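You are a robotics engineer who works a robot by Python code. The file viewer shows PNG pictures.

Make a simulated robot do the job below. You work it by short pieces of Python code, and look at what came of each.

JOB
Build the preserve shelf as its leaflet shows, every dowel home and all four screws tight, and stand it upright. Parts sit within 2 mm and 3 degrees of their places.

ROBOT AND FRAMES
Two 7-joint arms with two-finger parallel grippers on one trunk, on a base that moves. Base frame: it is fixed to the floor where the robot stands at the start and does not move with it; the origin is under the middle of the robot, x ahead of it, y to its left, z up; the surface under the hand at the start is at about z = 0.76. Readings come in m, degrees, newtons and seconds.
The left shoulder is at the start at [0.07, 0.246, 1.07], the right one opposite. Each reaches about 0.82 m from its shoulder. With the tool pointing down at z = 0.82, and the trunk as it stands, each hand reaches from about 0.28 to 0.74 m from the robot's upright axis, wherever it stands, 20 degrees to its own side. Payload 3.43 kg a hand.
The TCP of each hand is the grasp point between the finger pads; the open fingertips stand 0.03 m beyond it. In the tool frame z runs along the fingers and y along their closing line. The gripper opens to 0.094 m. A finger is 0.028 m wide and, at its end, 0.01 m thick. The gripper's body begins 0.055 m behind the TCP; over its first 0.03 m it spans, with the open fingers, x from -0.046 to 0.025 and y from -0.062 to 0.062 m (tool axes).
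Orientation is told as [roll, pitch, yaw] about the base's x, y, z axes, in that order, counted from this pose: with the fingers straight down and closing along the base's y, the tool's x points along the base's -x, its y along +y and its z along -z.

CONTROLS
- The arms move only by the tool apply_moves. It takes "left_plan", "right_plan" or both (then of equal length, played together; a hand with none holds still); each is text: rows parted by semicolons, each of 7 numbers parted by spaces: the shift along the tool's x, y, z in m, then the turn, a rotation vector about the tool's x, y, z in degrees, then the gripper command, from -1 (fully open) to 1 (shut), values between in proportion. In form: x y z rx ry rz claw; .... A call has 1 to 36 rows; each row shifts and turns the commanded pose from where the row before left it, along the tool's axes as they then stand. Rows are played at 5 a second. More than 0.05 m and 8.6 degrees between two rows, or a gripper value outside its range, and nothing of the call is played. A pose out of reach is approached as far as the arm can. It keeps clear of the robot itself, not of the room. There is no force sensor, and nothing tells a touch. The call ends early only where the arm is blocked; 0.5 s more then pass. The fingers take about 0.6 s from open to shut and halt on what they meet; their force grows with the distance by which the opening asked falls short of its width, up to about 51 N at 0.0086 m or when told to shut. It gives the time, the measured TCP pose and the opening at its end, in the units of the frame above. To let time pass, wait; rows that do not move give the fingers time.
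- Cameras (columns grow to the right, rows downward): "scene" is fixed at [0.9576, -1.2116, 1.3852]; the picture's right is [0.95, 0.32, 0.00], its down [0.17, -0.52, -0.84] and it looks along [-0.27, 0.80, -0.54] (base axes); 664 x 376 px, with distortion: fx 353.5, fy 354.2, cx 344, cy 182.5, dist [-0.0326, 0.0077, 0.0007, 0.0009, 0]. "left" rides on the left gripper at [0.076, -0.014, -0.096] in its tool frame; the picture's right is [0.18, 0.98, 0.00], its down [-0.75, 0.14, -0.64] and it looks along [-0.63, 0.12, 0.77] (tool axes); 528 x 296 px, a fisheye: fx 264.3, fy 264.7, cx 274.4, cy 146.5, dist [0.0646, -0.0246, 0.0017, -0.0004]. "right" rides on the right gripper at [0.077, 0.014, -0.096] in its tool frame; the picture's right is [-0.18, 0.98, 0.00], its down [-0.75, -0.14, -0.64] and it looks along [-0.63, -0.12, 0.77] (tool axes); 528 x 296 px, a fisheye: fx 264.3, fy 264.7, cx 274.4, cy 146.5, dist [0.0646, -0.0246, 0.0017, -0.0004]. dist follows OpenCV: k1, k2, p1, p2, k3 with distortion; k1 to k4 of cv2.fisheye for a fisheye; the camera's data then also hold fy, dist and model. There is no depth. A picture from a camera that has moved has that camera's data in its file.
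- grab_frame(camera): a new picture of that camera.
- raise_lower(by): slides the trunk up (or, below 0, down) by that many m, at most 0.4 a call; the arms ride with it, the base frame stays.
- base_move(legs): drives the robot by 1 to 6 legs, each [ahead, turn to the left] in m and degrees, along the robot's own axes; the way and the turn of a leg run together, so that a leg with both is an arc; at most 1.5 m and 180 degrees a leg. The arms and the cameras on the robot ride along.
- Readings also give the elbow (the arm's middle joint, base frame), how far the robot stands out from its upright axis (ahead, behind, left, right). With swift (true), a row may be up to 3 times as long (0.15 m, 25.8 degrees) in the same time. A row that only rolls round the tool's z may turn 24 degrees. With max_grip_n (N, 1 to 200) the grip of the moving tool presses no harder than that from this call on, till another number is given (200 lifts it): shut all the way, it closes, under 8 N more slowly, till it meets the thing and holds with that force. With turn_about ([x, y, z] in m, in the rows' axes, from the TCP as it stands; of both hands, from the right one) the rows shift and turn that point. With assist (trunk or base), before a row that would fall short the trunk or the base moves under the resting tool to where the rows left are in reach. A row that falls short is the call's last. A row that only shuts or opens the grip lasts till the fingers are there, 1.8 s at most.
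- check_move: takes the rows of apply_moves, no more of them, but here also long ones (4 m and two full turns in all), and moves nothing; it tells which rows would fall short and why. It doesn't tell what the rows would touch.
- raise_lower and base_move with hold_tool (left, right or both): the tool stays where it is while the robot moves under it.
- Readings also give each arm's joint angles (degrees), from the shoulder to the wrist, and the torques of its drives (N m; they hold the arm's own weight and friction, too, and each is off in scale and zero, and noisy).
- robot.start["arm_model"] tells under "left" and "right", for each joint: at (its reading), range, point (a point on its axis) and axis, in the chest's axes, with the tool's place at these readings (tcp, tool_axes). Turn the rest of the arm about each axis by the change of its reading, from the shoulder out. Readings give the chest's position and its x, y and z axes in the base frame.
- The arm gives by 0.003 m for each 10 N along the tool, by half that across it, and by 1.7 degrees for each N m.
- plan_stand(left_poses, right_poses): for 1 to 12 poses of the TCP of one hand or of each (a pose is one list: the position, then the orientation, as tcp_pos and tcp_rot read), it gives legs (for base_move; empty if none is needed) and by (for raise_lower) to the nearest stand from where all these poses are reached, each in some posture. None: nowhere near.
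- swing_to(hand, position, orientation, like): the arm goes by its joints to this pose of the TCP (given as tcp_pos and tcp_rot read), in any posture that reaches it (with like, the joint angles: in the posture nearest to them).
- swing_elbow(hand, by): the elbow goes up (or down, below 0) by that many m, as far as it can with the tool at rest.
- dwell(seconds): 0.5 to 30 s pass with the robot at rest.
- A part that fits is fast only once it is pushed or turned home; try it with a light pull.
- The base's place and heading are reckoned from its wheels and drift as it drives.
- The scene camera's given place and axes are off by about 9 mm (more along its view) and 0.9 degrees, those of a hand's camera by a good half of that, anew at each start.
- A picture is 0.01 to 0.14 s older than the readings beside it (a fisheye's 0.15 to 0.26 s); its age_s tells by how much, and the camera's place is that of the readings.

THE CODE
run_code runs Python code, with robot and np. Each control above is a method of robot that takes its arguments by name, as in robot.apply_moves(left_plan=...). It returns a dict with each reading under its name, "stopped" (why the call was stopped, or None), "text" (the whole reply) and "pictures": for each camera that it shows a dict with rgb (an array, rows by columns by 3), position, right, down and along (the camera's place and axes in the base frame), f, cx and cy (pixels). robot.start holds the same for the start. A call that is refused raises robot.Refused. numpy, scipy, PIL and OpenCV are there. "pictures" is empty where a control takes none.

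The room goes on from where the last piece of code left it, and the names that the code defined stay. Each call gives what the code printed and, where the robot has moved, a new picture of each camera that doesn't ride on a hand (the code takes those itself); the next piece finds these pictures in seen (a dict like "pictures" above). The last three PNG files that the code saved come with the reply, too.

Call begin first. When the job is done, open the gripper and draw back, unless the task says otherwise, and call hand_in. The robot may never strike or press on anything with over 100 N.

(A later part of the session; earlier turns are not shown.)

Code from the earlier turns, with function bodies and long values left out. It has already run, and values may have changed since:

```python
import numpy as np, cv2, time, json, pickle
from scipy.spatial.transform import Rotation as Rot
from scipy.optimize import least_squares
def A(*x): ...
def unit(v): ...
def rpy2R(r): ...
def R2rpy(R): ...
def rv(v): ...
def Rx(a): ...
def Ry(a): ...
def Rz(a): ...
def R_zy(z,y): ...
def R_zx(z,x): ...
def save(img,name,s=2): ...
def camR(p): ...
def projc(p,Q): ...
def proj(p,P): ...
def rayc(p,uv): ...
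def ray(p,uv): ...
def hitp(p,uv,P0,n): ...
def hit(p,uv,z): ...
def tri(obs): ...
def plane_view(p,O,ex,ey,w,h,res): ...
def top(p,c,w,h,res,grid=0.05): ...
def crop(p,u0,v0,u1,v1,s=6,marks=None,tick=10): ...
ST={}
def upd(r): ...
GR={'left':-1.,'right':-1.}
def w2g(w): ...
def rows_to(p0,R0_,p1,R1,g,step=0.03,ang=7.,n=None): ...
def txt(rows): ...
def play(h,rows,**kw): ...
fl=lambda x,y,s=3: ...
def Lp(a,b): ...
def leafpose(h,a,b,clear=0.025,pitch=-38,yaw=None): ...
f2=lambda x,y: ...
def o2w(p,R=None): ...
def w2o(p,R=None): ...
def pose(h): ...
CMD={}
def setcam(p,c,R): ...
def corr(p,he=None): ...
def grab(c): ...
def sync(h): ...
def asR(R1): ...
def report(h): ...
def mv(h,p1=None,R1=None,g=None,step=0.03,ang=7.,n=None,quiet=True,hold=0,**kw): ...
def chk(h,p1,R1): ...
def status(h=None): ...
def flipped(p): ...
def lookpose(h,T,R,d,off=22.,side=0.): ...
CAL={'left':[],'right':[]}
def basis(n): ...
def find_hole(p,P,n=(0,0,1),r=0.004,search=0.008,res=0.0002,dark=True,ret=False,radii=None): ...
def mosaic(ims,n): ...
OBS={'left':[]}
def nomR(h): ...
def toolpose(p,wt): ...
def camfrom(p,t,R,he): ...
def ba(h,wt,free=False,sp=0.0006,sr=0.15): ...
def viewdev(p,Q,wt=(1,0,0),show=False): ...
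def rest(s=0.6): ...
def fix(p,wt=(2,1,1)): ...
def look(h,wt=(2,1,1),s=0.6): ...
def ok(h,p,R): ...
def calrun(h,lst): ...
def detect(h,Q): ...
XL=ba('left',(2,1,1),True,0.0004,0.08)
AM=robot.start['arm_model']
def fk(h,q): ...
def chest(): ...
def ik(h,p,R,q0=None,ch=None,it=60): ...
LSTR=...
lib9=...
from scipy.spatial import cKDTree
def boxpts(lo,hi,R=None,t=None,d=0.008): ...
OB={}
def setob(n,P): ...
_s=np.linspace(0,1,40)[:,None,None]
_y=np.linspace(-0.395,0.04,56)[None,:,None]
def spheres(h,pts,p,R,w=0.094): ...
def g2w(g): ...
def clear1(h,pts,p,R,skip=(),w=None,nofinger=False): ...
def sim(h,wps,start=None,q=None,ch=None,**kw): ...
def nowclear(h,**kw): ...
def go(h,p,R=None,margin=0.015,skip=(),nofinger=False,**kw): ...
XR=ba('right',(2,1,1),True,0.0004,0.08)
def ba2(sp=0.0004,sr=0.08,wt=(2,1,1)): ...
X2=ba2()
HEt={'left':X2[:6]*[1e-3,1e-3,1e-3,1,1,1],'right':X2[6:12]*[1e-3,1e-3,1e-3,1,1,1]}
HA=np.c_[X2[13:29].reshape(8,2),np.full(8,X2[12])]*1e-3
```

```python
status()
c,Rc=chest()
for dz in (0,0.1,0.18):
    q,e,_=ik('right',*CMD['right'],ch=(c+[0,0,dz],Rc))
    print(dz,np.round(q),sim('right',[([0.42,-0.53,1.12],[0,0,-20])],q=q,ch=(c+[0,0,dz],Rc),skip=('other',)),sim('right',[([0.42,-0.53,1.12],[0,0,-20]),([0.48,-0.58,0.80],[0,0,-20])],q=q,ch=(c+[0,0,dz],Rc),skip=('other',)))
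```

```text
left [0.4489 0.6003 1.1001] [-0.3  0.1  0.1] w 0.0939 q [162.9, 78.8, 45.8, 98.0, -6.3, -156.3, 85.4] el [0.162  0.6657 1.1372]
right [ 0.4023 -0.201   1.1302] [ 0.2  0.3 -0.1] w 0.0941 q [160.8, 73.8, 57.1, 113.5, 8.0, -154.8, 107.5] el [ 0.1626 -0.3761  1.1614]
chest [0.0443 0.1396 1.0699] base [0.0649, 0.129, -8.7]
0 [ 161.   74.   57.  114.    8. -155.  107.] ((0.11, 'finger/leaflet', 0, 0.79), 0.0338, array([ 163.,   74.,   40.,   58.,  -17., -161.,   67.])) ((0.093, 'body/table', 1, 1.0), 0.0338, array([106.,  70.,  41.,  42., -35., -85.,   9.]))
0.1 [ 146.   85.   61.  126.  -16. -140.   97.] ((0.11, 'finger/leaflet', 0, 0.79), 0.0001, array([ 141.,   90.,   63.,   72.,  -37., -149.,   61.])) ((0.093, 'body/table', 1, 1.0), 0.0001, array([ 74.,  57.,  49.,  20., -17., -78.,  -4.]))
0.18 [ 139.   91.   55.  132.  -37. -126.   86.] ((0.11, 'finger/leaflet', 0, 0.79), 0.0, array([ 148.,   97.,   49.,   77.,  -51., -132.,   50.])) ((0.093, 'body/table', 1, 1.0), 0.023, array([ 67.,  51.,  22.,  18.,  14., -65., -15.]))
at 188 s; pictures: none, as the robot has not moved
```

```python
lib10 = r'''
NU={'left':20,'right':20}
def sync(h): CMD[h]=pose(h); NU[h]=1
def learn(h,p=None):
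    "in free air and unloaded: pull the believed command toward the readings"
    t,R=pose(h) if p is None else toolpose(p,(0,1,1)); NU[h]+=1 if p is None else 2
    K=max(0.1 if p is None else 0.18,(1. if p is None else 2.)/NU[h]); t0,R0_=CMD[h]
    CMD[h]=(t0+K*(t-t0),rv(K*Rot.from_matrix(R@R0_.T).as_rotvec(degrees=True))@R0_)
def look(h,free=True,s=0.6):
    if s: rest(s)
    p=grab(h)
    if h=='scene': return p
    if not free: return fix(p,(0,1,1))
    fix(p,(2,1,1) if NU[h]>3 else (1,1,1)); learn(h,p); return p
def trunk(by,hold=None):
    r=upd(robot.raise_lower(by=by,**({'hold_tool':hold} if hold else {})))
    if r['stopped']: print('STOPPED',r['stopped'])
    rest(0.6)
    for h in('left','right'): sync(h)
def base(legs,hold=None):
    r=upd(robot.base_move(legs=legs,**({'hold_tool':hold} if hold else {})))
    if r['stopped']: print('STOPPED',r['stopped'])
    rest(1.0)
    for h in('left','right'): sync(h)
    print('chest',chest()[0],'heading %.1f'%np.degrees(np.arctan2(chest()[1][1,0],chest()[1][0,0])))
'''
open('lib10.py','w').write(lib10); exec(lib10)
trunk(0.09,'both'); status()
go('right',[0.42,-0.53,1.10],[0,0,-20]); learn('right')
FX=[]
for T,rr,d,off in [([0.48,-0.52,0.79],[0,0,-30],0.27,15),([0.52,-0.53,0.80],[0,-15,0],0.2,15),([0.48,-0.54,0.79],[0,0,-85],0.24,12)]:
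    p,R=lookpose('right',T,rr,d,off); print(p,sim('right',[(p,R)]))
    try: go('right',p,R,margin=0.02); FX.append(look('right'))
    except RuntimeError as e: print(e)
save(mosaic([flipped(p) for p in FX],1),'a.png',2)
```

```text
left [0.449  0.6002 1.1   ] [-0.3  0.1  0.1] w 0.0939 q [149.8, 89.4, 51.6, 107.1, -26.5, -142.7, 75.2] el [0.1432 0.6753 1.1726]
right [ 0.4011 -0.2024  1.1311] [ 0.2  0.3 -0.1] w 0.0941 q [148.6, 84.2, 60.1, 124.9, -12.9, -142.1, 98.5] el [ 0.1548 -0.3929  1.1955]
chest [0.0443 0.1398 1.1576] base [0.0649, 0.129, -8.7]
[ 0.4533 -0.4966  0.9388] ((0.04, 'finger/leaflet', 0, 1.0), 0.0, array([ 135.,   92.,   41.,   80.,  -58., -103.,   50.]))
[ 0.4922 -0.5285  0.8809] ((0.043, 'finger/leaflet', 0, 0.2), 0.0001, array([128.,  87.,  32.,  71., -57., -68.,  -3.]))
[ 0.4837 -0.5061  0.906 ] ((0.018, 'cam/leaflet', 0, 1.0), 0.0, array([131.,  78.,  27.,  69., -49., -85.,  93.]))
too close ((0.018, 'cam/leaflet', 0, 1.0), 0.0, array([131.,  78.,  27.,  69., -49., -85.,  93.]))
at 198 s; pictures: scene, a.png
```

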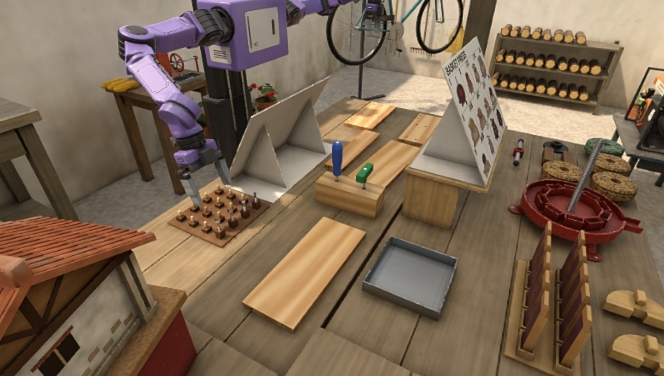

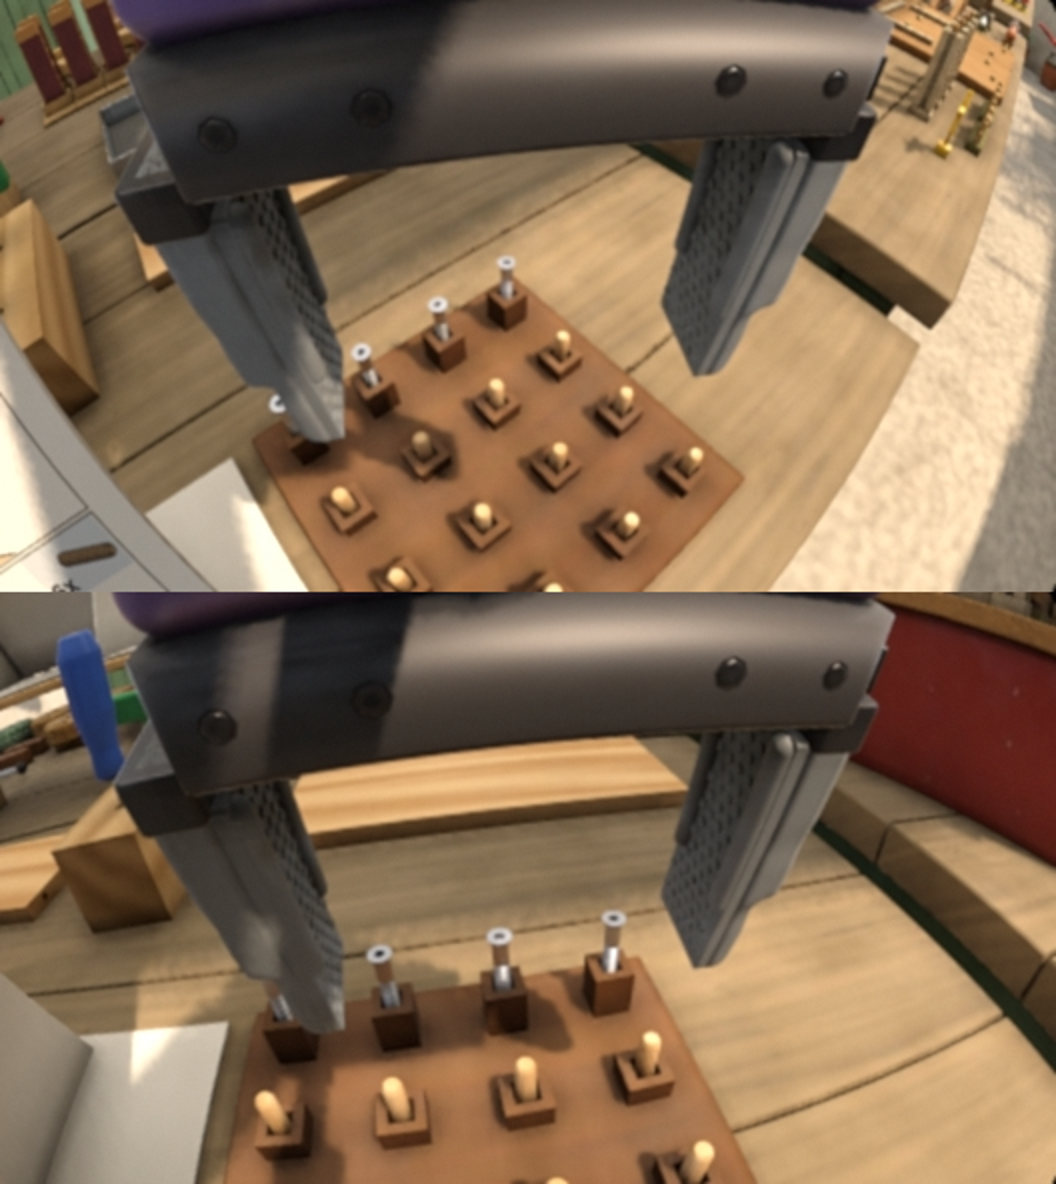

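```python
g2=lambda x,y:f2(x,y-592)
for nm,a,b in [('s4',(506,262),(614,918)),('s3',(438,304),(499,936)),('s2',(362,352),(379,954)),('d34',(564,337),(653,1039)),('d33',(496,386),(526,1064)),('d32',(421,438),(392,1085)),('d31',(341,493),(266,1099)),('d24',(627,393),(704,1149)),('plate',(516,277),(638,957)),('pocket',(488,301),(591,983)),('dpocket',(554,367),(627,1087))]:
    print(nm,tri([(FX[0],f2(*a)),(FX[1],g2(*b))]))
save(crop(FX[1],170,20,400,150,7)[::-1,::-1],'a.png',1)
```

```text
s4 (array([ 0.5541, -0.5793,  0.8157]), [array([-0.1,  0.1]), array([ 0.1, -0.1])])
s3 (array([ 0.5536, -0.5313,  0.8165]), [array([-0. ,  0.1]), array([ 0.1, -0.1])])
s2 (array([ 0.5534, -0.4836,  0.8166]), [array([-0. ,  0.2]), array([ 0.1, -0.2])])
d34 (array([ 0.5039, -0.5782,  0.7976]), [array([-0.2,  0.6]), array([ 0.5, -0.7])])
d33 (array([ 0.506 , -0.5311,  0.795 ]), [array([-0.1,  0.9]), array([ 0.6, -1.1])])
d32 (array([ 0.5064, -0.4835,  0.7953]), [array([0. , 0.5]), array([ 0.3, -0.6])])
d31 (array([ 0.5066, -0.4365,  0.7954]), [array([0.1, 0.3]), array([ 0.2, -0.4])])
d24 (array([ 0.4569, -0.5774,  0.7984]), [array([-0. ,  0.7]), array([ 0.5, -1.1])])
plate (array([ 0.5686, -0.6001,  0.7764]), [array([-0. ,  0.1]), array([ 0.1, -0.1])])
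pocket (array([ 0.5737, -0.5794,  0.7609]), [array([ 0.3, -1.2]), array([-0.9,  1.3])])
dpocket (array([ 0.5025, -0.5712,  0.7735]), [array([ 0.1, -0.8]), array([-0.5,  1. ])])
at 198 s; pictures: a.png
```

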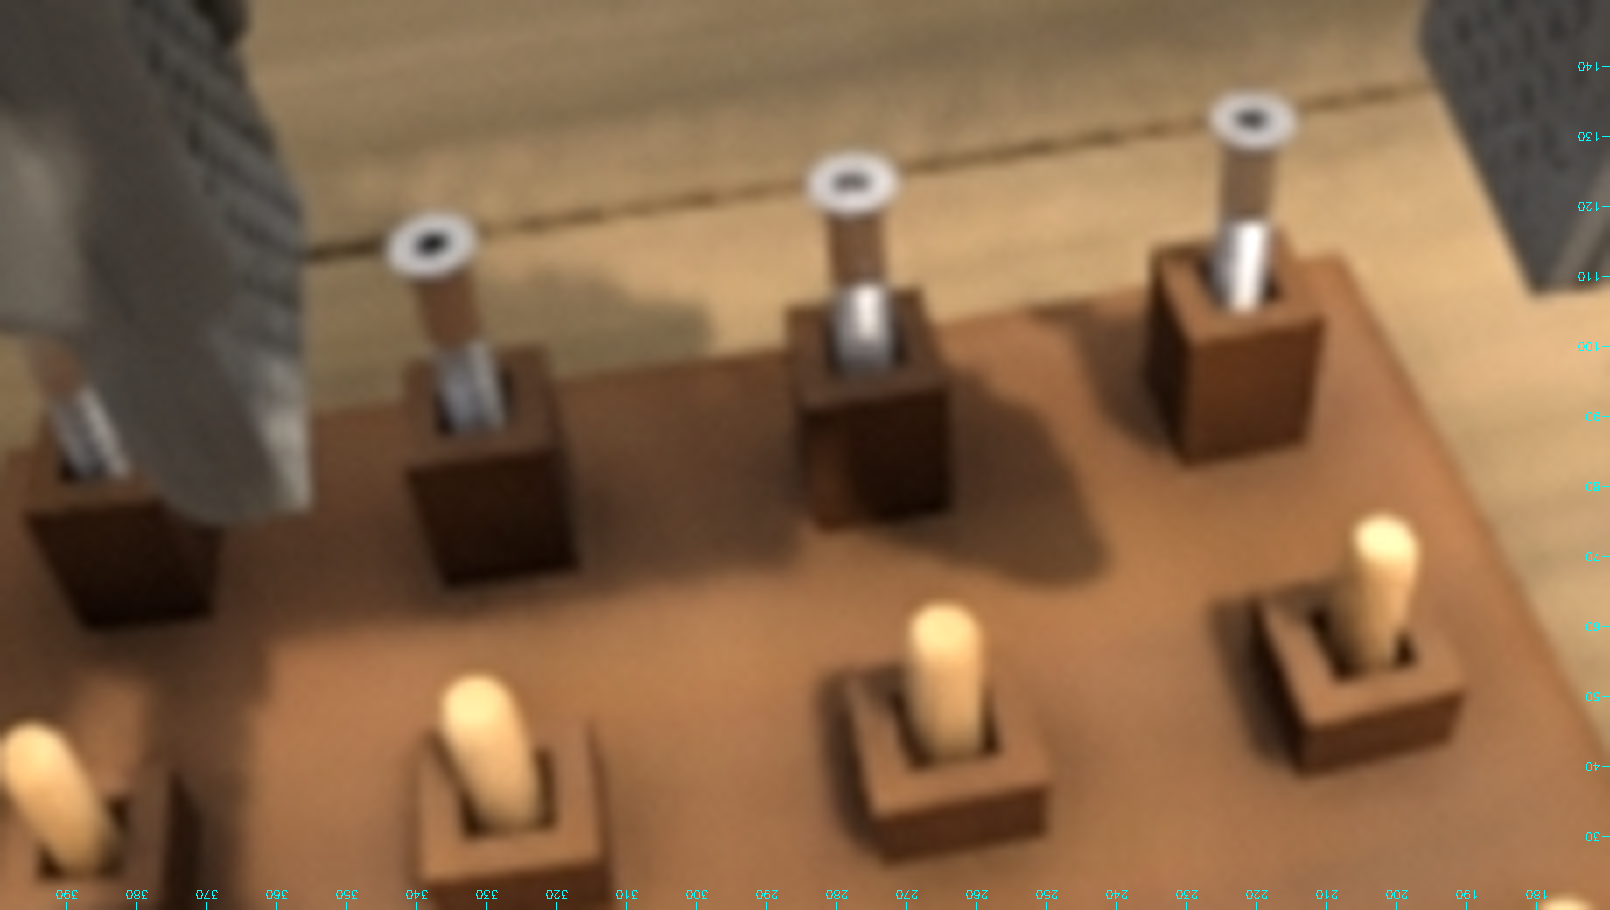

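```python
go('right',[0.42,-0.53,1.10],[0,0,-20]); learn('right')
go('left',[0.53,0.40,0.98],[0,0,0]); P=look('left')
go('left',[0.57,0.362,0.84],[0,0,0]); P=look('left')
go('left',[0.57,0.362,0.812],[0,0,0]); P=look('left')
for z in np.arange(0.810,0.8015,-0.001):
    mv('left',[0.57,0.362,z]); rest(0.5); p=grab('left'); t,R=toolpose(p,(0,1,1))
    print('%.4f'%z,np.round((pose('left')[0]-CMD['left'][0])*1000,1),np.round((t-CMD['left'][0])*1000,1),ST['left_joint torques'])
save(flipped(p),'a.png',2)
```

```text
0.8100 [ 1.  -0.2  0.5] [0.9 0.2 0.9] [16.91, -1.11, 8.93, -0.3, 0.01, 0.12, 0.06]
0.8090 [-0.6  0.1 -0.2] [ 0.1  0.2 -0.1] [16.65, -0.24, 9.06, -0.48, 0.01, 0.09, 0.0]
0.8080 [ 1.  -0.7 -0.2] [ 1.  -0.3  0.5] [17.01, -0.25, 9.05, -0.59, 0.04, 0.1, 0.03]
0.8070 [ 0.4  1.  -1.3] [0.2 1.1 0.2] [16.75, 0.01, 8.95, -0.29, -0.01, 0.06, 0.0]
0.8060 [-1.  -0.3 -1.3] [-0.1  0.  -0.1] [16.14, -0.69, 8.77, -0.41, 0.03, 0.1, 0.01]
0.8050 [-1.  -0.3 -0.3] [-0.1 -0.   0.9] [15.4, -0.75, 8.55, -0.4, 0.05, 0.23, 0.0]
0.8040 [-1.  -0.3  0.7] [-0.1 -0.   1.9] [14.45, -0.82, 8.13, -0.08, 0.1, 0.29, 0.03]
0.8030 [-1.1 -0.3  1.7] [-0.1 -0.   2.9] [13.09, -1.12, 7.34, 0.88, 0.42, 0.38, 0.05]
0.8020 [-1.1 -0.3  2.7] [-0.1 -0.   3.8] [11.99, -1.47, 6.84, 0.94, 0.43, 0.44, 0.04]
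at 216 s; pictures: scene, a.png
```

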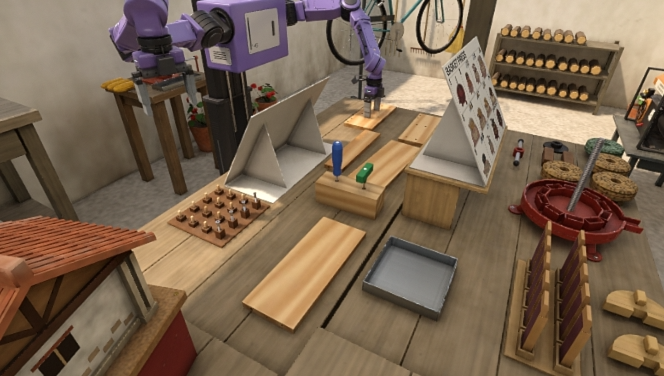

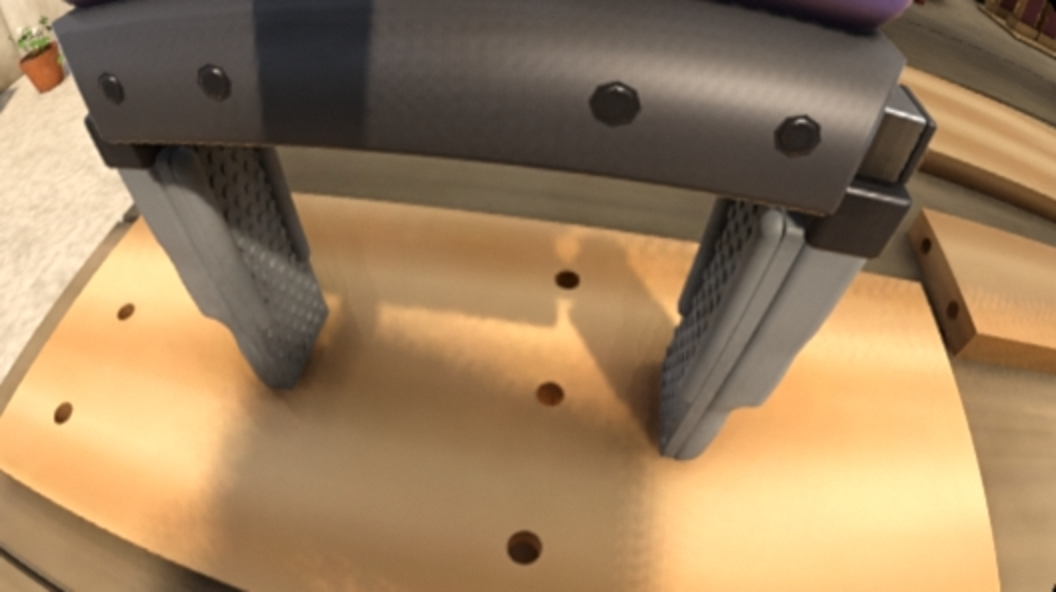

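```python
def holes(p,Q,search=0.006,n=(0,0,1),smin=0.3):
    out={}
    for j,P in enumerate(Q):
        o=find_hole(p,P,n=n,search=search)
        if o and o['s']>smin and o['e']<0.0004 and 0.0028<o['r']<0.0046: out[j]=o['P']
    return out
mv('left',[0.556,0.348,0.8025],step=0.005); P=look('left',free=False); report('left')
for off in([0,0,0],[-0.014,-0.014,0]):
    print(off,{j:np.round((v-HA[j])*1000,1) for j,v in holes(P,HA+off,0.007).items()})
save(flipped(P),'a.png',1.5)
```

```text
left at [0.5576 0.3497 0.8057] [ 0.1 -0.4 -0.3] err mm [1.6 1.7 3.2] deg [ 0.1 -0.4 -0.2] w 0.0939
[0, 0, 0] {}
[-0.014, -0.014, 0] {1: array([-12.5, -13.5,   0. ]), 2: array([-12.5, -13.6,   0. ]), 3: array([-12.4, -13.5,   0. ]), 4: array([-12.2, -13.5,   0. ]), 5: array([-12.3, -13.5,   0. ])}
at 218 s; pictures: scene, a.png
```

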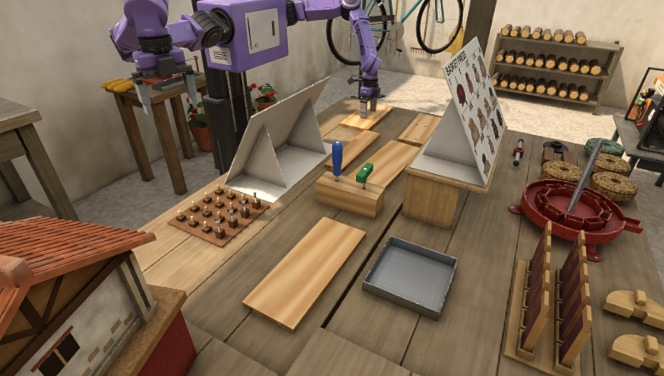

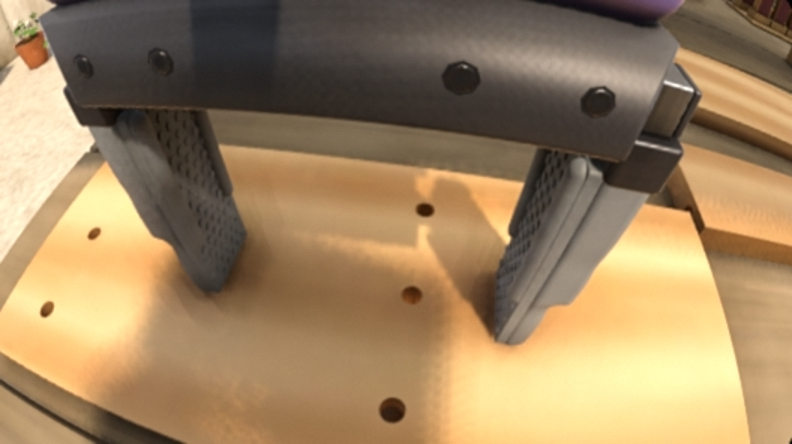

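```python
mv('left',[0.508,0.298,0.8025],step=0.01); mv('left',[0.5095,0.2995,0.806],step=0.004); mv('left',[0.51,0.30,0.93]); P=look('left')
HAg=HA+[-0.06,-0.062,0]; print({j:np.round(v*1000,1) for j,v in holes(P,HAg,0.007).items()})
go('left',[0.38,0.52,1.0],[0,20,0]); P1=look('left')
go('left',[0.33,0.66,0.95],[0,10,-50]); P2=look('left')
save(mosaic([flipped(P1),flipped(P2)],1),'a.png',2)
```

```text
{0: array([550.9, 420.6, 776.2]), 1: array([511. , 420.9, 776.2]), 2: array([471. , 421. , 776.2]), 3: array([550.5, 280.7, 776.2]), 4: array([510.7, 280.9, 776.2])}
at 228 s; pictures: scene, a.png
```

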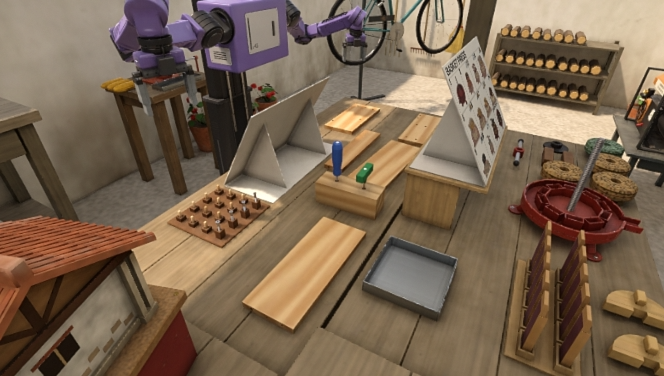

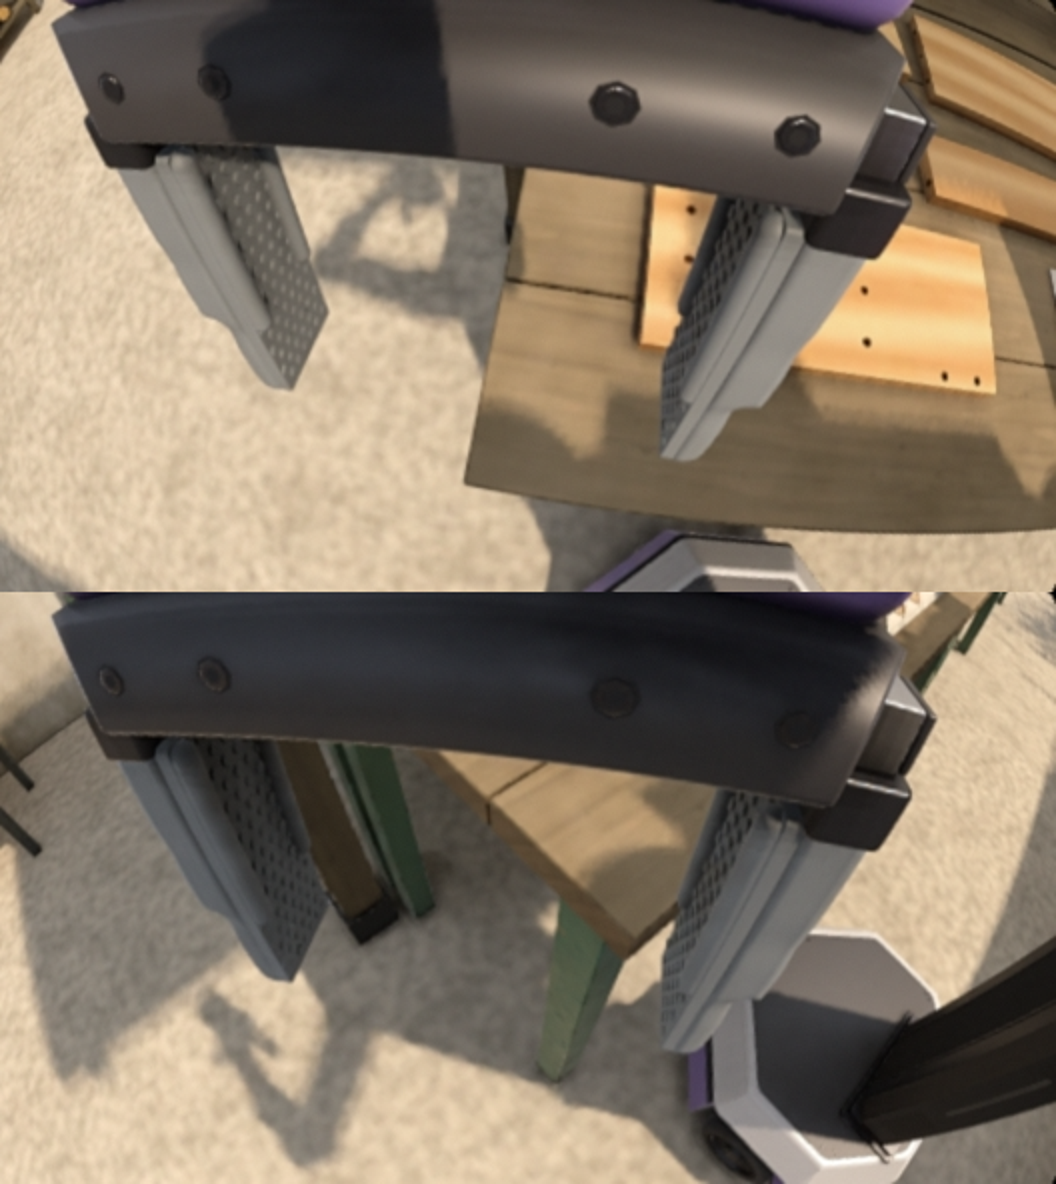

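```python
for nm,uv,z in [('leg c',(557,1082),0),('leg far',(537,1068),0),('leg in',(572,1068),0),('post',(360,943),0),('post',(399,917),0),('leg2',(416,919),0),('tcorner',(628,950),0.76),('base1',(690,1108),0.2),('base1',(690,1108),0.28),('b2',(875,932),0.28),('b3',(935,995),0.28),('b4',(808,930),0.28)]:
    print(nm,hit(P2,g2(*uv),z))
print(hit(P1,f2(466,483),0.76),hit(P1,f2(524,170),0.76),hit(P1,f2(800,531),0.76))
print(tri([(P1,f2(672,533)),(P2,g2(690,1108))]),tri([(P1,f2(680,540)),(P2,g2(714,1100))]))
for z in(0.2,0.3): print([hit(P1,f2(*u),z) for u in[(672,533),(790,545),(580,590)]])
```

```text
leg c [0.3705 0.5198 0.    ]
leg far [0.4172 0.5313 0.    ]
leg in [0.3721 0.4789 0.    ]
post [0.8751 0.6565 0.    ]
post [0.8719 0.5506 0.    ]
leg2 [0.8425 0.5233 0.    ]
tcorner [0.3367 0.5565 0.76  ]
base1 [0.178  0.4216 0.2   ]
base1 [0.1878 0.4466 0.28  ]
b2 [ 0.137 -0.037  0.28 ]
b3 [-0.0288 -0.0315  0.28  ]
b4 [0.2372 0.0689 0.28  ]
[0.3397 0.546  0.76  ] [0.5753 0.5475 0.76  ] [0.3362 0.3202 0.76  ]
(array([0.2478, 0.3753, 0.3135]), [array([ 30., -16.]), array([-5.5, 33.5])]) (array([0.2286, 0.3325, 0.2527]), [array([ 24.1, -17.5]), array([-0.6, 29.5])])
[array([0.299 , 0.2651, 0.2   ]), array([0.295 , 0.0466, 0.2   ]), array([0.185 , 0.4028, 0.2   ])]
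[array([0.3042, 0.291 , 0.3   ]), array([0.3006, 0.0966, 0.3   ]), array([0.2028, 0.4135, 0.3   ])]
at 228 s; pictures: none, as the robot has not moved
```

```python
setob('table',boxpts([0.336,-0.805,0.72],[1.2,0.548,0.76])); setob('post',boxpts([0.87,0.55,0.6],[0.99,0.665,1.6]))
go('left',[0.40,0.50,1.05],[0,0,-10])
base([[0.135,0]]); status()
go('left',[0.62,0.30,1.08],[0,0,-10]); P1=look('left')
go('left',[0.66,0.16,1.10],[0,0,-30]); P2=look('left')
print({j:np.round(v*1000,1) for j,v in holes(P1,HAg,0.012).items()})
save(top(P2,[0.75,0.0,0.776],0.7,0.45,0.0006),'a.png',1)
save(top(P1,[0.70,0.28,0.776],0.7,0.5,0.0006),'b.png',1)
```

```text
chest [0.1811 0.1386 1.1617] heading -0.3
left [0.5376 0.4993 1.0488] [  0.    0.1 -10.3] w 0.0942 q [126.4, 94.4, 69.4, 130.7, -34.3, -130.4, 75.1] el [0.2608 0.6757 1.1565]
right [ 0.5543 -0.531   1.0997] [  0.2   0.1 -19.9] w 0.0941 q [143.3, 91.1, 60.1, 72.9, -39.1, -146.5, 59.1] el [ 0.2751 -0.4011  1.1692]
chest [0.1811 0.1386 1.1617] base [0.1973, 0.1104, -8.6]
{}
at 238 s; pictures: scene, a.png, b.png
```

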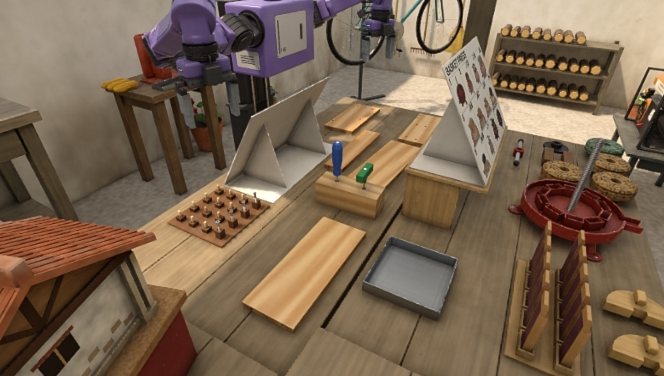

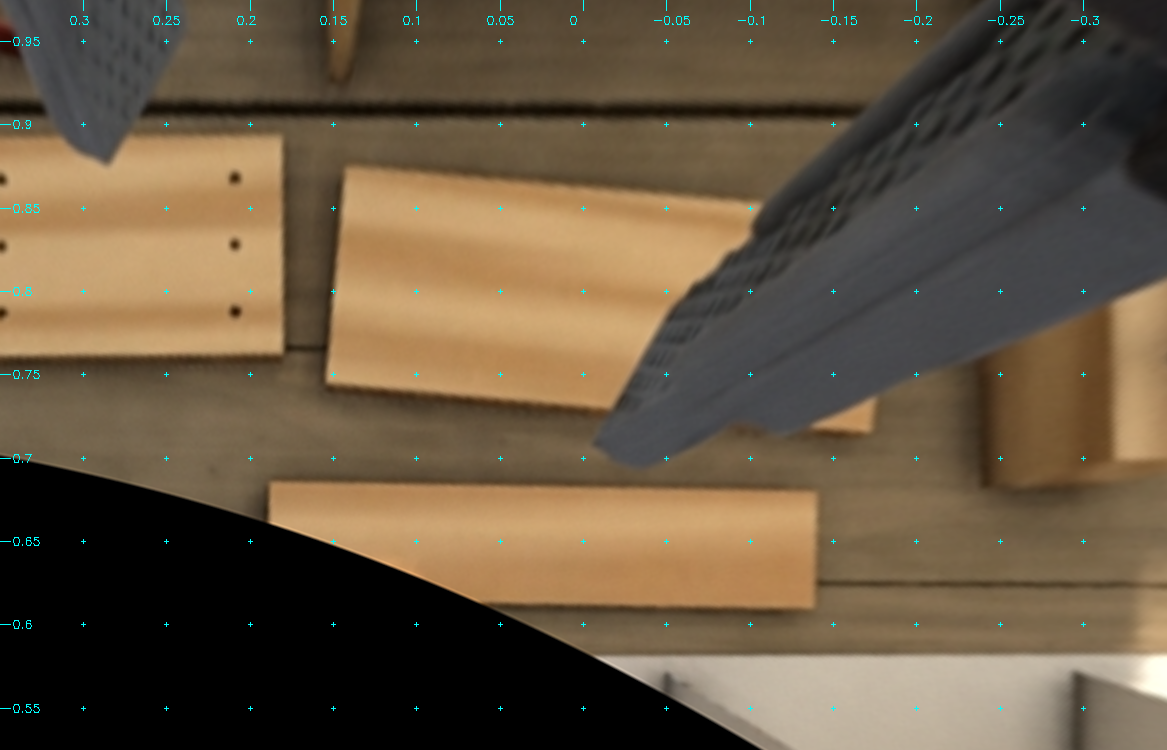

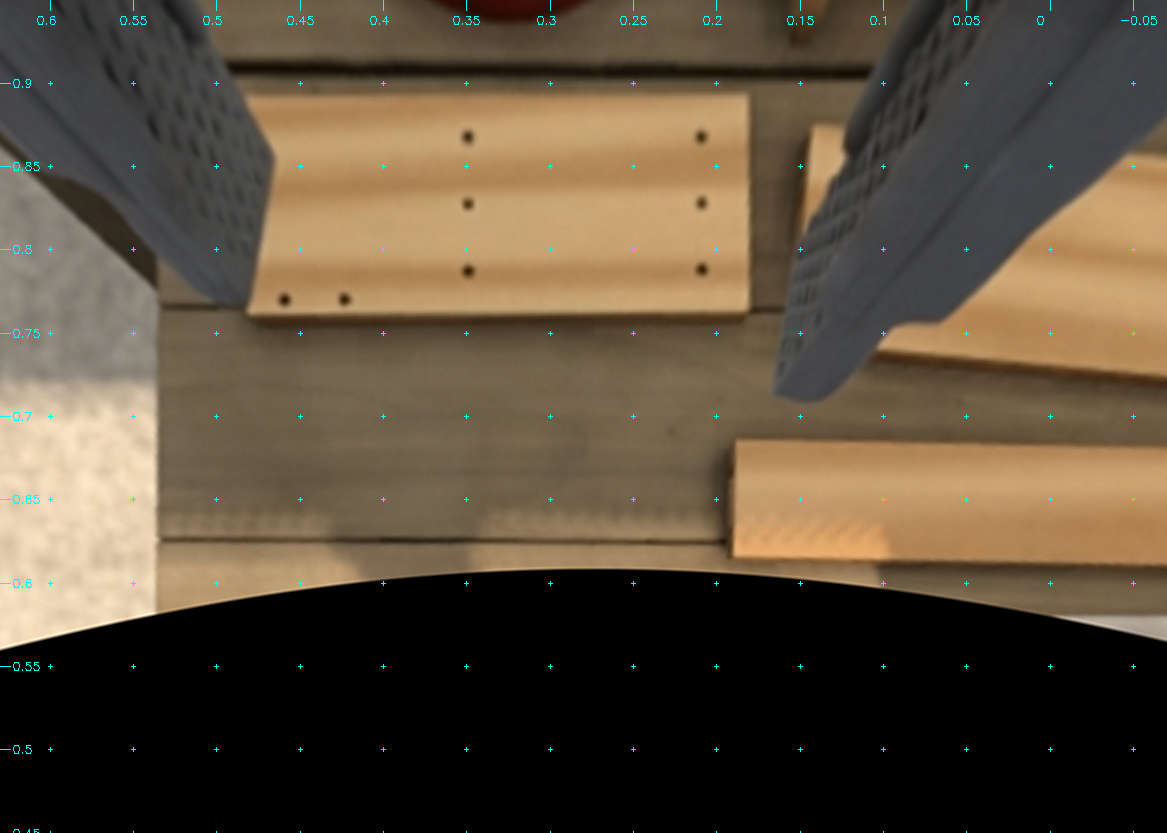

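```python
go('left',[0.55,0.50,1.08],[0,0,0])
SCR=A([[0.5535,y,0.816] for y in(-0.4358,-0.4836,-0.5314,-0.5792)])
FX=[]
for p,rr in [([0.49,-0.525,0.90],[0,0,0]),([0.52,-0.53,0.875],[0,0,-25]),([0.44,-0.53,0.88],[0,0,0])]:
    go('right',p,rr); FX.append(look('right'))
ims=[]
for P in FX:
    for S in SCR:
        o=find_hole(P,S,r=0.0021,search=0.008,res=0.0001,ret=True)
        if o: print(np.round(o['P']*1000,1),'%.2f %.2f %.2f'%(o['r']*1e3,o['s'],o['e']*1e3)); ims.append(cv2.resize(o['im'],None,fx=.5,fy=.5))
save(mosaic(ims,4),'a.png',1)
save(top(FX[2],[0.475,-0.51,0.796],0.22,0.2,0.0002,grid=0.02),'b.png',1)
```

```text
[ 545.  -435.8  816. ] 1.99 0.06 0.53
[ 554.7 -483.9  816. ] 1.64 0.56 0.06
[ 554.5 -532.1  816. ] 1.70 0.40 0.05
[ 554.2 -580.2  816. ] 1.67 0.39 0.08
[ 554.9 -435.5  816. ] 1.73 0.88 0.04
[ 550.  -488.5  816. ] 1.97 0.29 0.43
[ 554.5 -531.3  816. ] 1.72 0.47 0.09
[ 554.2 -579.3  816. ] 1.61 0.53 0.06
[ 547.9 -441.3  816. ] 1.43 0.22 0.56
[ 555.2 -483.5  816. ] 1.68 0.44 0.08
[ 555.  -531.4  816. ] 1.73 0.25 0.07
[ 554.4 -579.2  816. ] 1.68 0.29 0.05
at 248 s; pictures: scene, a.png, b.png
```

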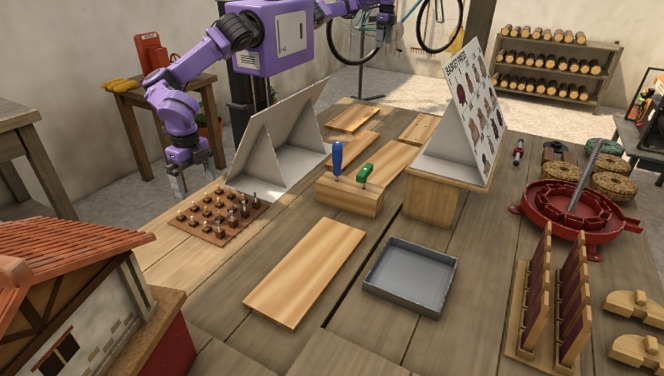

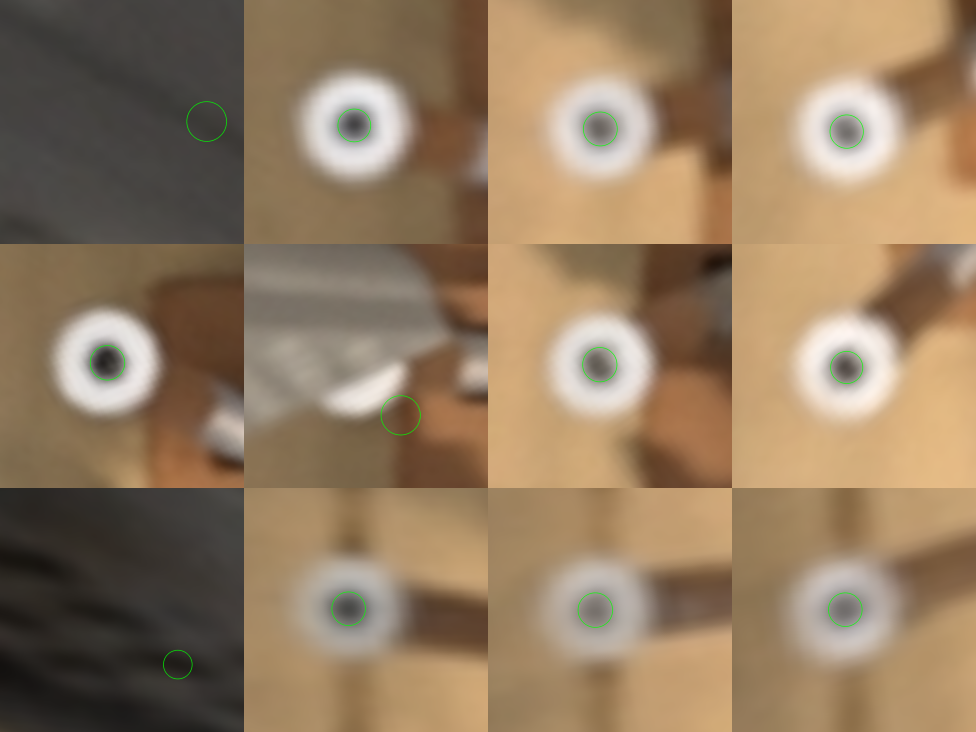

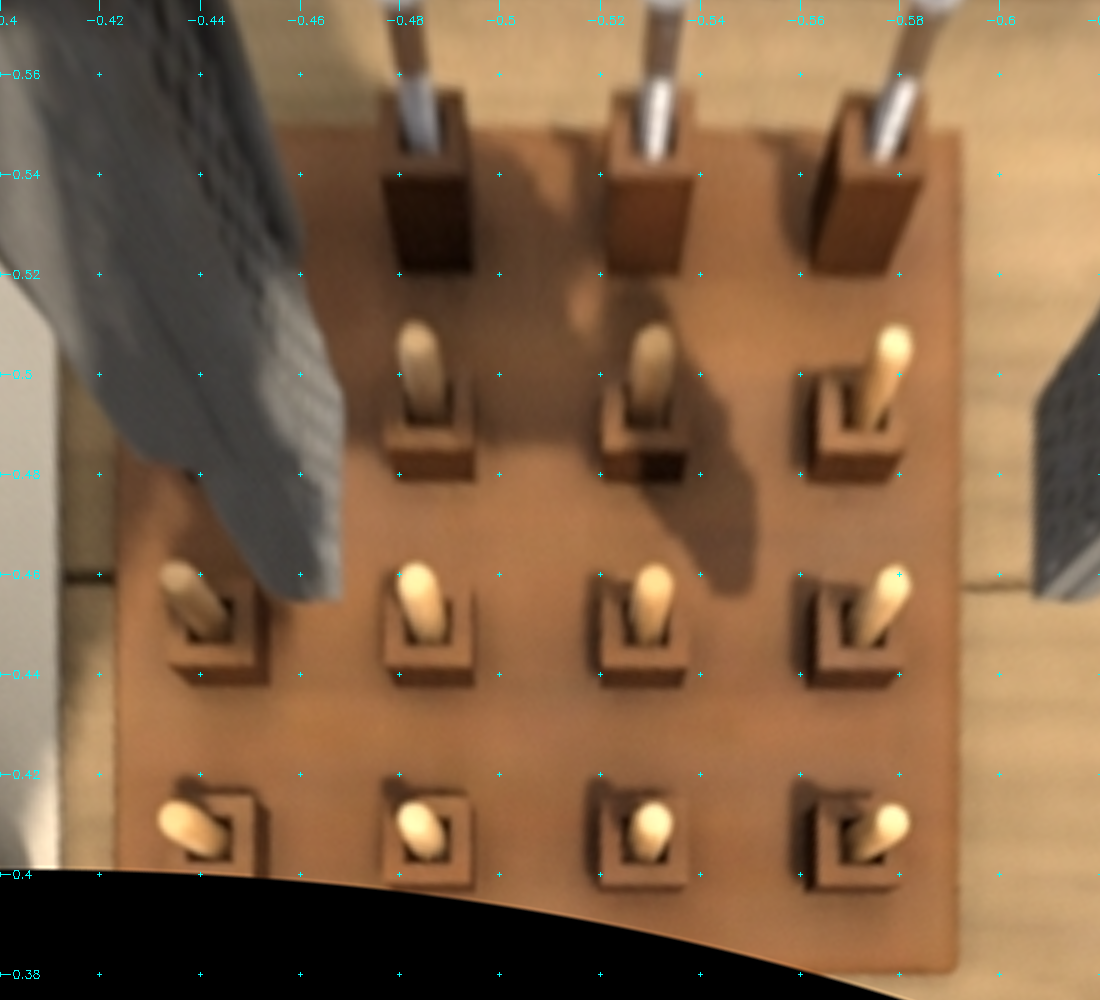

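```python
SCR=A([[0.5549,-0.4356,0.816],[0.5547,-0.4836,0.816],[0.5545,-0.5316,0.816],[0.5543,-0.5796,0.816]])
def dowelpos(r,c):
    ey=unit(SCR[3]-SCR[0]); ex=np.cross([0,0,1],ey); P=SCR[c-1]-ex*0.048*(4-r); P[2]=0.796; return P
D=dowelpos(1,3); print(D)
def grip(h,g,n=1,**kw):
    GR[h]=g; play(h,[[0]*6+[g]]*n,**kw); return ST[h+'_width']
go('right',D+[0,0,0.06],[0,0,0],g=w2g(0.026)); P0=look('right')
mv('right',D+[0,0,0.019],step=0.015); P1=look('right')
print(grip('right',1,2)); P2=look('right',free=False); report('right')
mv('right',D+[0,0,0.035],step=0.006); mv('right',D+[0,0,0.09]); P3=look('right'); report('right')
save(mosaic([crop(p,200,20,350,190,4)[::-1,::-1] for p in(P1,P2,P3)],3),'a.png',1)
```

```text
[ 0.4105 -0.531   0.796 ]
0.0063
right at [ 0.4112 -0.5315  0.8151] [0.2 0.1 0. ] err mm [ 0.4 -0.5 -0. ] deg [0.1 0.1 0. ] w 0.0063
right at [ 0.4097 -0.5306  0.8858] [-0.  -0.1  0. ] err mm [-0.7  0.4 -0.2] deg [-0.1 -0.1  0. ] w 0.0063
at 255 s; pictures: scene, a.png
```

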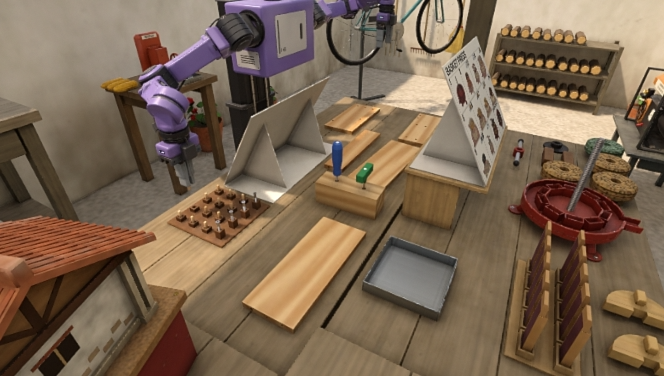

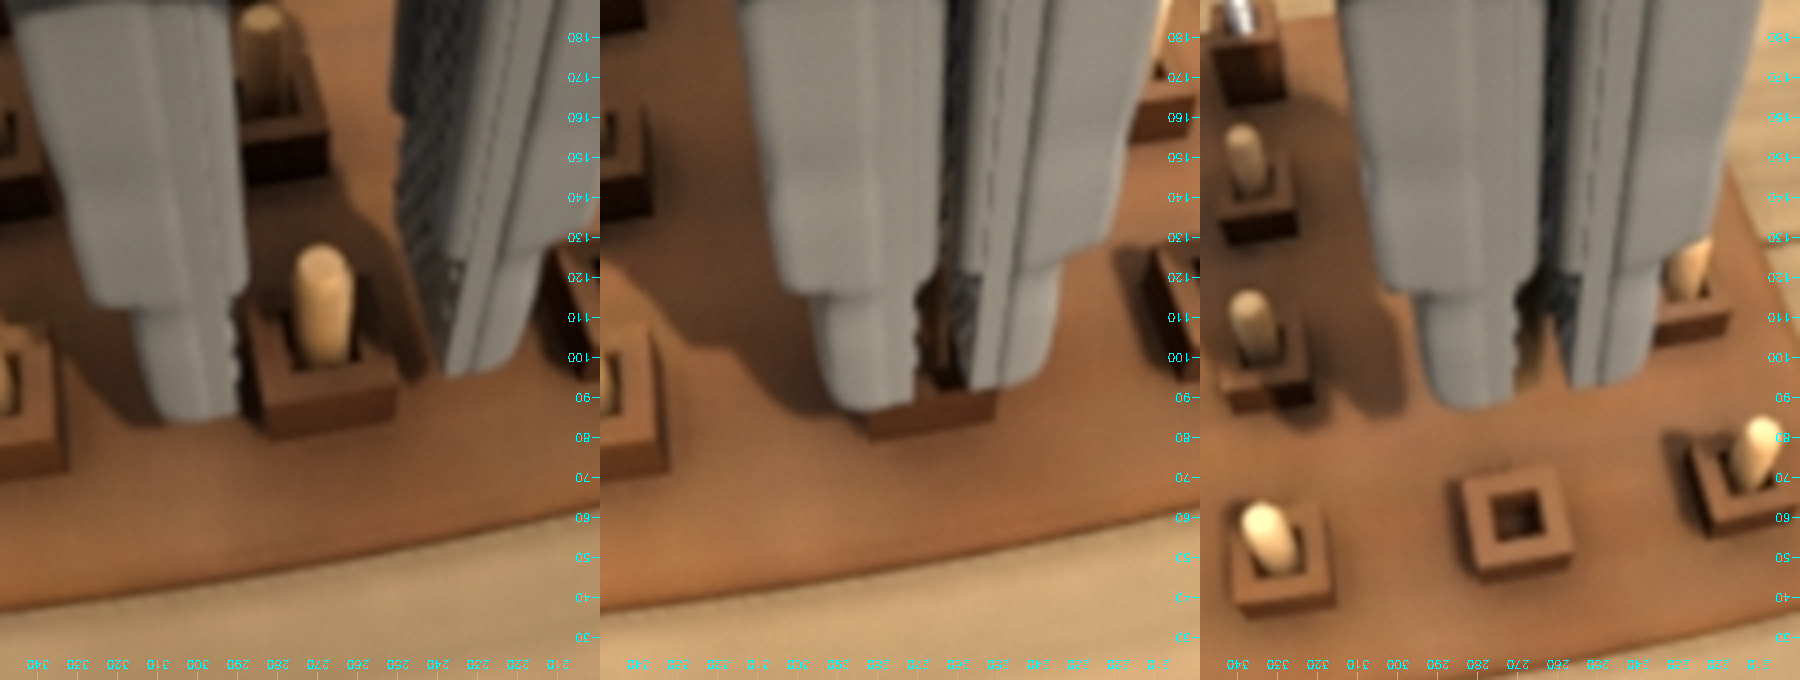

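```python
HAg=HA+[-0.06,-0.063,0]
for tgt in (HAg[2],HAg[0]):
  for yaw in (20,45):
    wps=[([0.45,-0.53,1.115],[0,0,0]),([0.54,-0.15,1.12],[0,0,15]),([0.53,0.22,1.10],[0,0,yaw]),(tgt+[0,0,0.1],[0,0,yaw]),(tgt+[0,0,0.035],[0,0,yaw])]
    print(yaw,sim('right',wps,skip=('other','table')))
for rr in ([0,-30,-90],[0,-30,-60],[0,-25,-30],[0,-30,-120]):
    p,R=lookpose('left',HAg[2]+[0,0,0.01],rr,0.24,20); print(rr,p,sim('left',[([0.5,0.65,1.0],R),(p,R)]))
```

```text
20 ((-0.019, 'elbow/leaflet', 3, 1.0), 0.0792, array([  50.,  -22.,   92.,   66.,  -95., -109.,  107.]))
45 ((-0.019, 'elbow/leaflet', 4, 1.0), 0.0774, array([ 63., -22.,  81.,  67., -85., -97.,  82.]))
20 ((-0.019, 'elbow/leaflet', 4, 0.33), 0.086, array([  56.,  -22.,   97.,   55.,  -97., -102.,   95.]))
45 ((-0.019, 'elbow/leaflet', 4, 0.33), 0.086, array([  56.,  -22.,   97.,   55.,  -97., -102.,   70.]))
[0, -30, -90] [0.4701 0.4897 0.8962] ((0.173, 'cam/table', 1, 1.0), 0.0, array([ 148.,  146.,   38.,  132.,  -45., -140.,  -25.]))
[0, -30, -60] [0.4359 0.48   0.8962] ((0.165, 'cam/table', 1, 1.0), 0.0099, array([117., 146.,  52., 143., -65., -95., -30.]))
[0, -25, -30] [0.4197 0.4496 0.9018] ((0.18, 'cam/table', 1, 1.0), 0.0675, array([119., 146.,  47., 143., -73., -93.,  -1.]))
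[0, -30, -120] [0.5045 0.4811 0.8962] ((0.168, 'cam/table', 1, 1.0), 0.0, array([ 162.,  128.,   19.,  120.,  -35., -145.,  -39.]))
at 255 s; pictures: none, as the robot has not moved
```

```python
lib11 = r'''
def jmargin(h,q):
    rg=A(AM[h]['range']); m=np.minimum(q-rg[:,0],rg[:,1]-q); return m.min()
def selfmotion(h,p,R,q0,ch=None,stepd=9,nmax=40):
    q,e,pts=ik(h,p,R,q0,ch,it=120)
    if e>5e-4: return []
    out=[(q,pts)]
    for sg in(1,-1):
        qq=q.copy(); prev=None
        for k in range(nmax):
            t,Rt,pp,axs=fk(h,qq); J=np.vstack([np.cross(axs,t-pp).T,0.2*axs.T]); nv=np.linalg.svd(J)[2][-1]
            if prev is None: nv=nv*sg*np.sign(nv[np.abs(nv).argmax()])
            elif nv@prev<0: nv=-nv
            prev=nv; qn=qq+nv*stepd
            if jmargin(h,qn)<2: break
            qq,e,pts=ik(h,p,R,qn,ch,it=8)
            if e>5e-4: break
            out.append((qq,pts)) if sg>0 else out.insert(0,(qq,pts))
    return out
SEEDS=[[110,20,50,90,-40,-70,60],[60,30,20,90,0,-60,0],[130,70,55,100,-20,-130,80],[20,40,10,100,0,40,0],[60,40,30,90,100,60,-90],[90,20,70,90,120,80,-100],[-10,30,0,100,90,-20,0],[30,50,30,110,-90,20,0]]
def postures(h,p,R,ch=None,seeds=None,show=False,cap=0.08,**kw):
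    R=asR(R); S=[]
    for s in ([ST[h+'_joint angles']]+SEEDS if seeds is None else seeds):
        q,e,_=ik(h,p,R,s,ch,it=120)
        if e>5e-4 or any(np.abs(q-x[1]).max()<10 for x in S): continue
        for q,pts in selfmotion(h,p,R,q,ch):
            c=clear1(h,pts,A(p),R,**kw); cb=bodyclear(h,pts,A(p),R,ch); jm=jmargin(h,q)
            S.append((min(jm,25)/25+1.5*min(c[0],cap)/cap+min(cb,0.04)/0.04-0.002*np.abs(q-A(ST[h+'_joint angles'])).max(),q,c,jm,pts[3],cb))
    S.sort(key=lambda x:-x[0])
    if show:
        for s in S[:show]: print('  %.2f'%s[0],np.round(s[1]),'cl %.3f %s'%s[2],'jm %.0f'%s[3],'el',np.round(s[4],2),'body %.3f'%s[5])
    return S
def bodyclear(h,pts,p,R,ch=None):
    c,Rc=chest() if ch is None else ch; C,r,nm=spheres(h,pts,p,R); m=np.array([n!='upper' for n in nm]); L=(C[m]-c)@Rc
    d=np.linalg.norm(np.maximum(np.abs(L-[0,0,-0.03])-[0.125,0.165,0.125],0),axis=1)-r[m]
    d2=np.linalg.norm(np.maximum(np.abs(L-[-0.14,0,-0.3])-[0.07,0.08,0.6],0),axis=1)-r[m]
    return min(d.min(),d2.min())
def jsim(h,q1,q0=None,ch=None,extra=None,**kw):
    q0=A(ST[h+'_joint angles'] if q0 is None else q0); c,Rc=chest() if ch is None else ch; best=(9,''); n=max(2,int(np.abs(q1-q0).max()/4))
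    for s in np.linspace(0,1,n+1):
        t,Rt,pts,_=fk(h,q0+(q1-q0)*s); pts=pts@Rc.T+c; t=c+Rc@t; Rt=Rc@Rt; b=clear1(h,pts,t,Rt,**kw)
        if b[0]<best[0]: best=(round(float(b[0]),3),b[1],round(s,2))
        bb=bodyclear(h,pts,t,Rt,ch)+0.03
        if bb<best[0]: best=(round(float(bb),3),'body+0.03',round(s,2))
    return best
def swing(h,p,R,q=None,margin=0.03,**kw):
    R=asR(R); p=A(p)
    q=postures(h,p,R,**kw)[0][1] if q is None else ik(h,p,R,q)[0]
    b=jsim(h,q,**kw)
    if b[0]<margin: raise RuntimeError('swing too close '+str((b,np.round(q))))
    po,Ro=w2o(p,R)
    r=upd(robot.swing_to(hand=h,position=[float(x) for x in po],orientation=[float(x) for x in R2rpy(Ro)],like=[float(x) for x in q]))
    CMD[h]=(p,R); NU[h]=20
    dq=np.abs(A(ST[h+'_joint angles'])-q).max()
    if r['stopped'] or dq>10 or np.linalg.norm(pose(h)[0]-p)>0.004: print('swing',r['stopped'],np.round(q),ST[h+'_joint angles']); report(h)
    if r['stopped']: sync(h); raise RuntimeError('stopped')
    return r
'''
open('lib11.py','w').write(lib11); exec(lib11)
t0=time.time()
for nm,p,rr in [('dowel',dowelpos(1,3)+[0,0,0.02],[0,0,0]),('dowel far',dowelpos(3,4)+[0,0,0.02],[0,0,0]),('up',[0.46,-0.53,1.13],[0,0,0]),('mid',[0.56,-0.1,1.13],[0,0,20]),('overA',[0.52,0.35,1.08],[0,0,45]),('h2',HAg[2]+[0,0,0.04],[0,0,45]),('h0',HAg[0]+[0,0,0.04],[0,0,45]),('h7',HAg[7]+[0,0,0.04],[0,0,45])]:
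    print(nm); postures('right',p,rr,show=2,skip=('other','table'))
print(time.time()-t0)
```

```text
dowel
  3.29 [107. 120.  58.  92. -74. -86.   0.] cl 0.073 body/leaflet jm 27 el [ 0.13 -0.37  1.11] body 0.274
  3.29 [113. 122.  55.  92. -76. -91.   1.] cl 0.073 body/leaflet jm 25 el [ 0.13 -0.37  1.09] body 0.269
dowel far
  3.42 [137.  98.  23.  65. -63. -82.  -7.] cl 0.118 fore/leaflet jm 33 el [ 0.25 -0.4   1.12] body 0.300
  3.42 [143. 100.  21.  65. -66. -85.  -5.] cl 0.117 fore/leaflet jm 27 el [ 0.25 -0.4   1.11] body 0.298
up
  3.22 [143.  13. -78.  86.  61. -90. -59.] cl 0.155 finger/leaflet jm 27 el [ 0.42 -0.2   1.38] body 0.172
  3.21 [139.  12. -81.  86.  67. -93. -61.] cl 0.155 finger/leaflet jm 31 el [ 0.43 -0.2   1.37] body 0.171
mid
  2.94 [ 137.   65.   68.  124.  -21. -121.   78.] cl 0.067 finger/leaflet jm 20 el [ 0.36 -0.36  1.26] body 0.174
  2.94 [ 143.   64.   62.  124.  -21. -118.   75.] cl 0.067 finger/leaflet jm 20 el [ 0.35 -0.36  1.27] body 0.174
overA
  2.33 [ 114.  -20.   88.   71.  -31. -107.   79.] cl 0.167 elbow/leaflet jm 3 el [0.49 0.02 1.27] body 0.115
  2.33 [ 110.  -20.   92.   71.  -34. -112.   82.] cl 0.149 elbow/leaflet jm 3 el [0.5  0.02 1.25] body 0.122
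h2
h0
h7
  2.23 [120. -15.  46. 117. -67. -39.  77.] cl 0.064 fore/leaflet jm 8 el [ 0.5  -0.02  1.28] body 0.085
  2.23 [124. -18.  45. 117. -63. -34.  74.] cl 0.071 fore/leaflet jm 5 el [0.49 0.   1.29] body 0.085
4.271882057189941
at 255 s; pictures: none, as the robot has not moved
```

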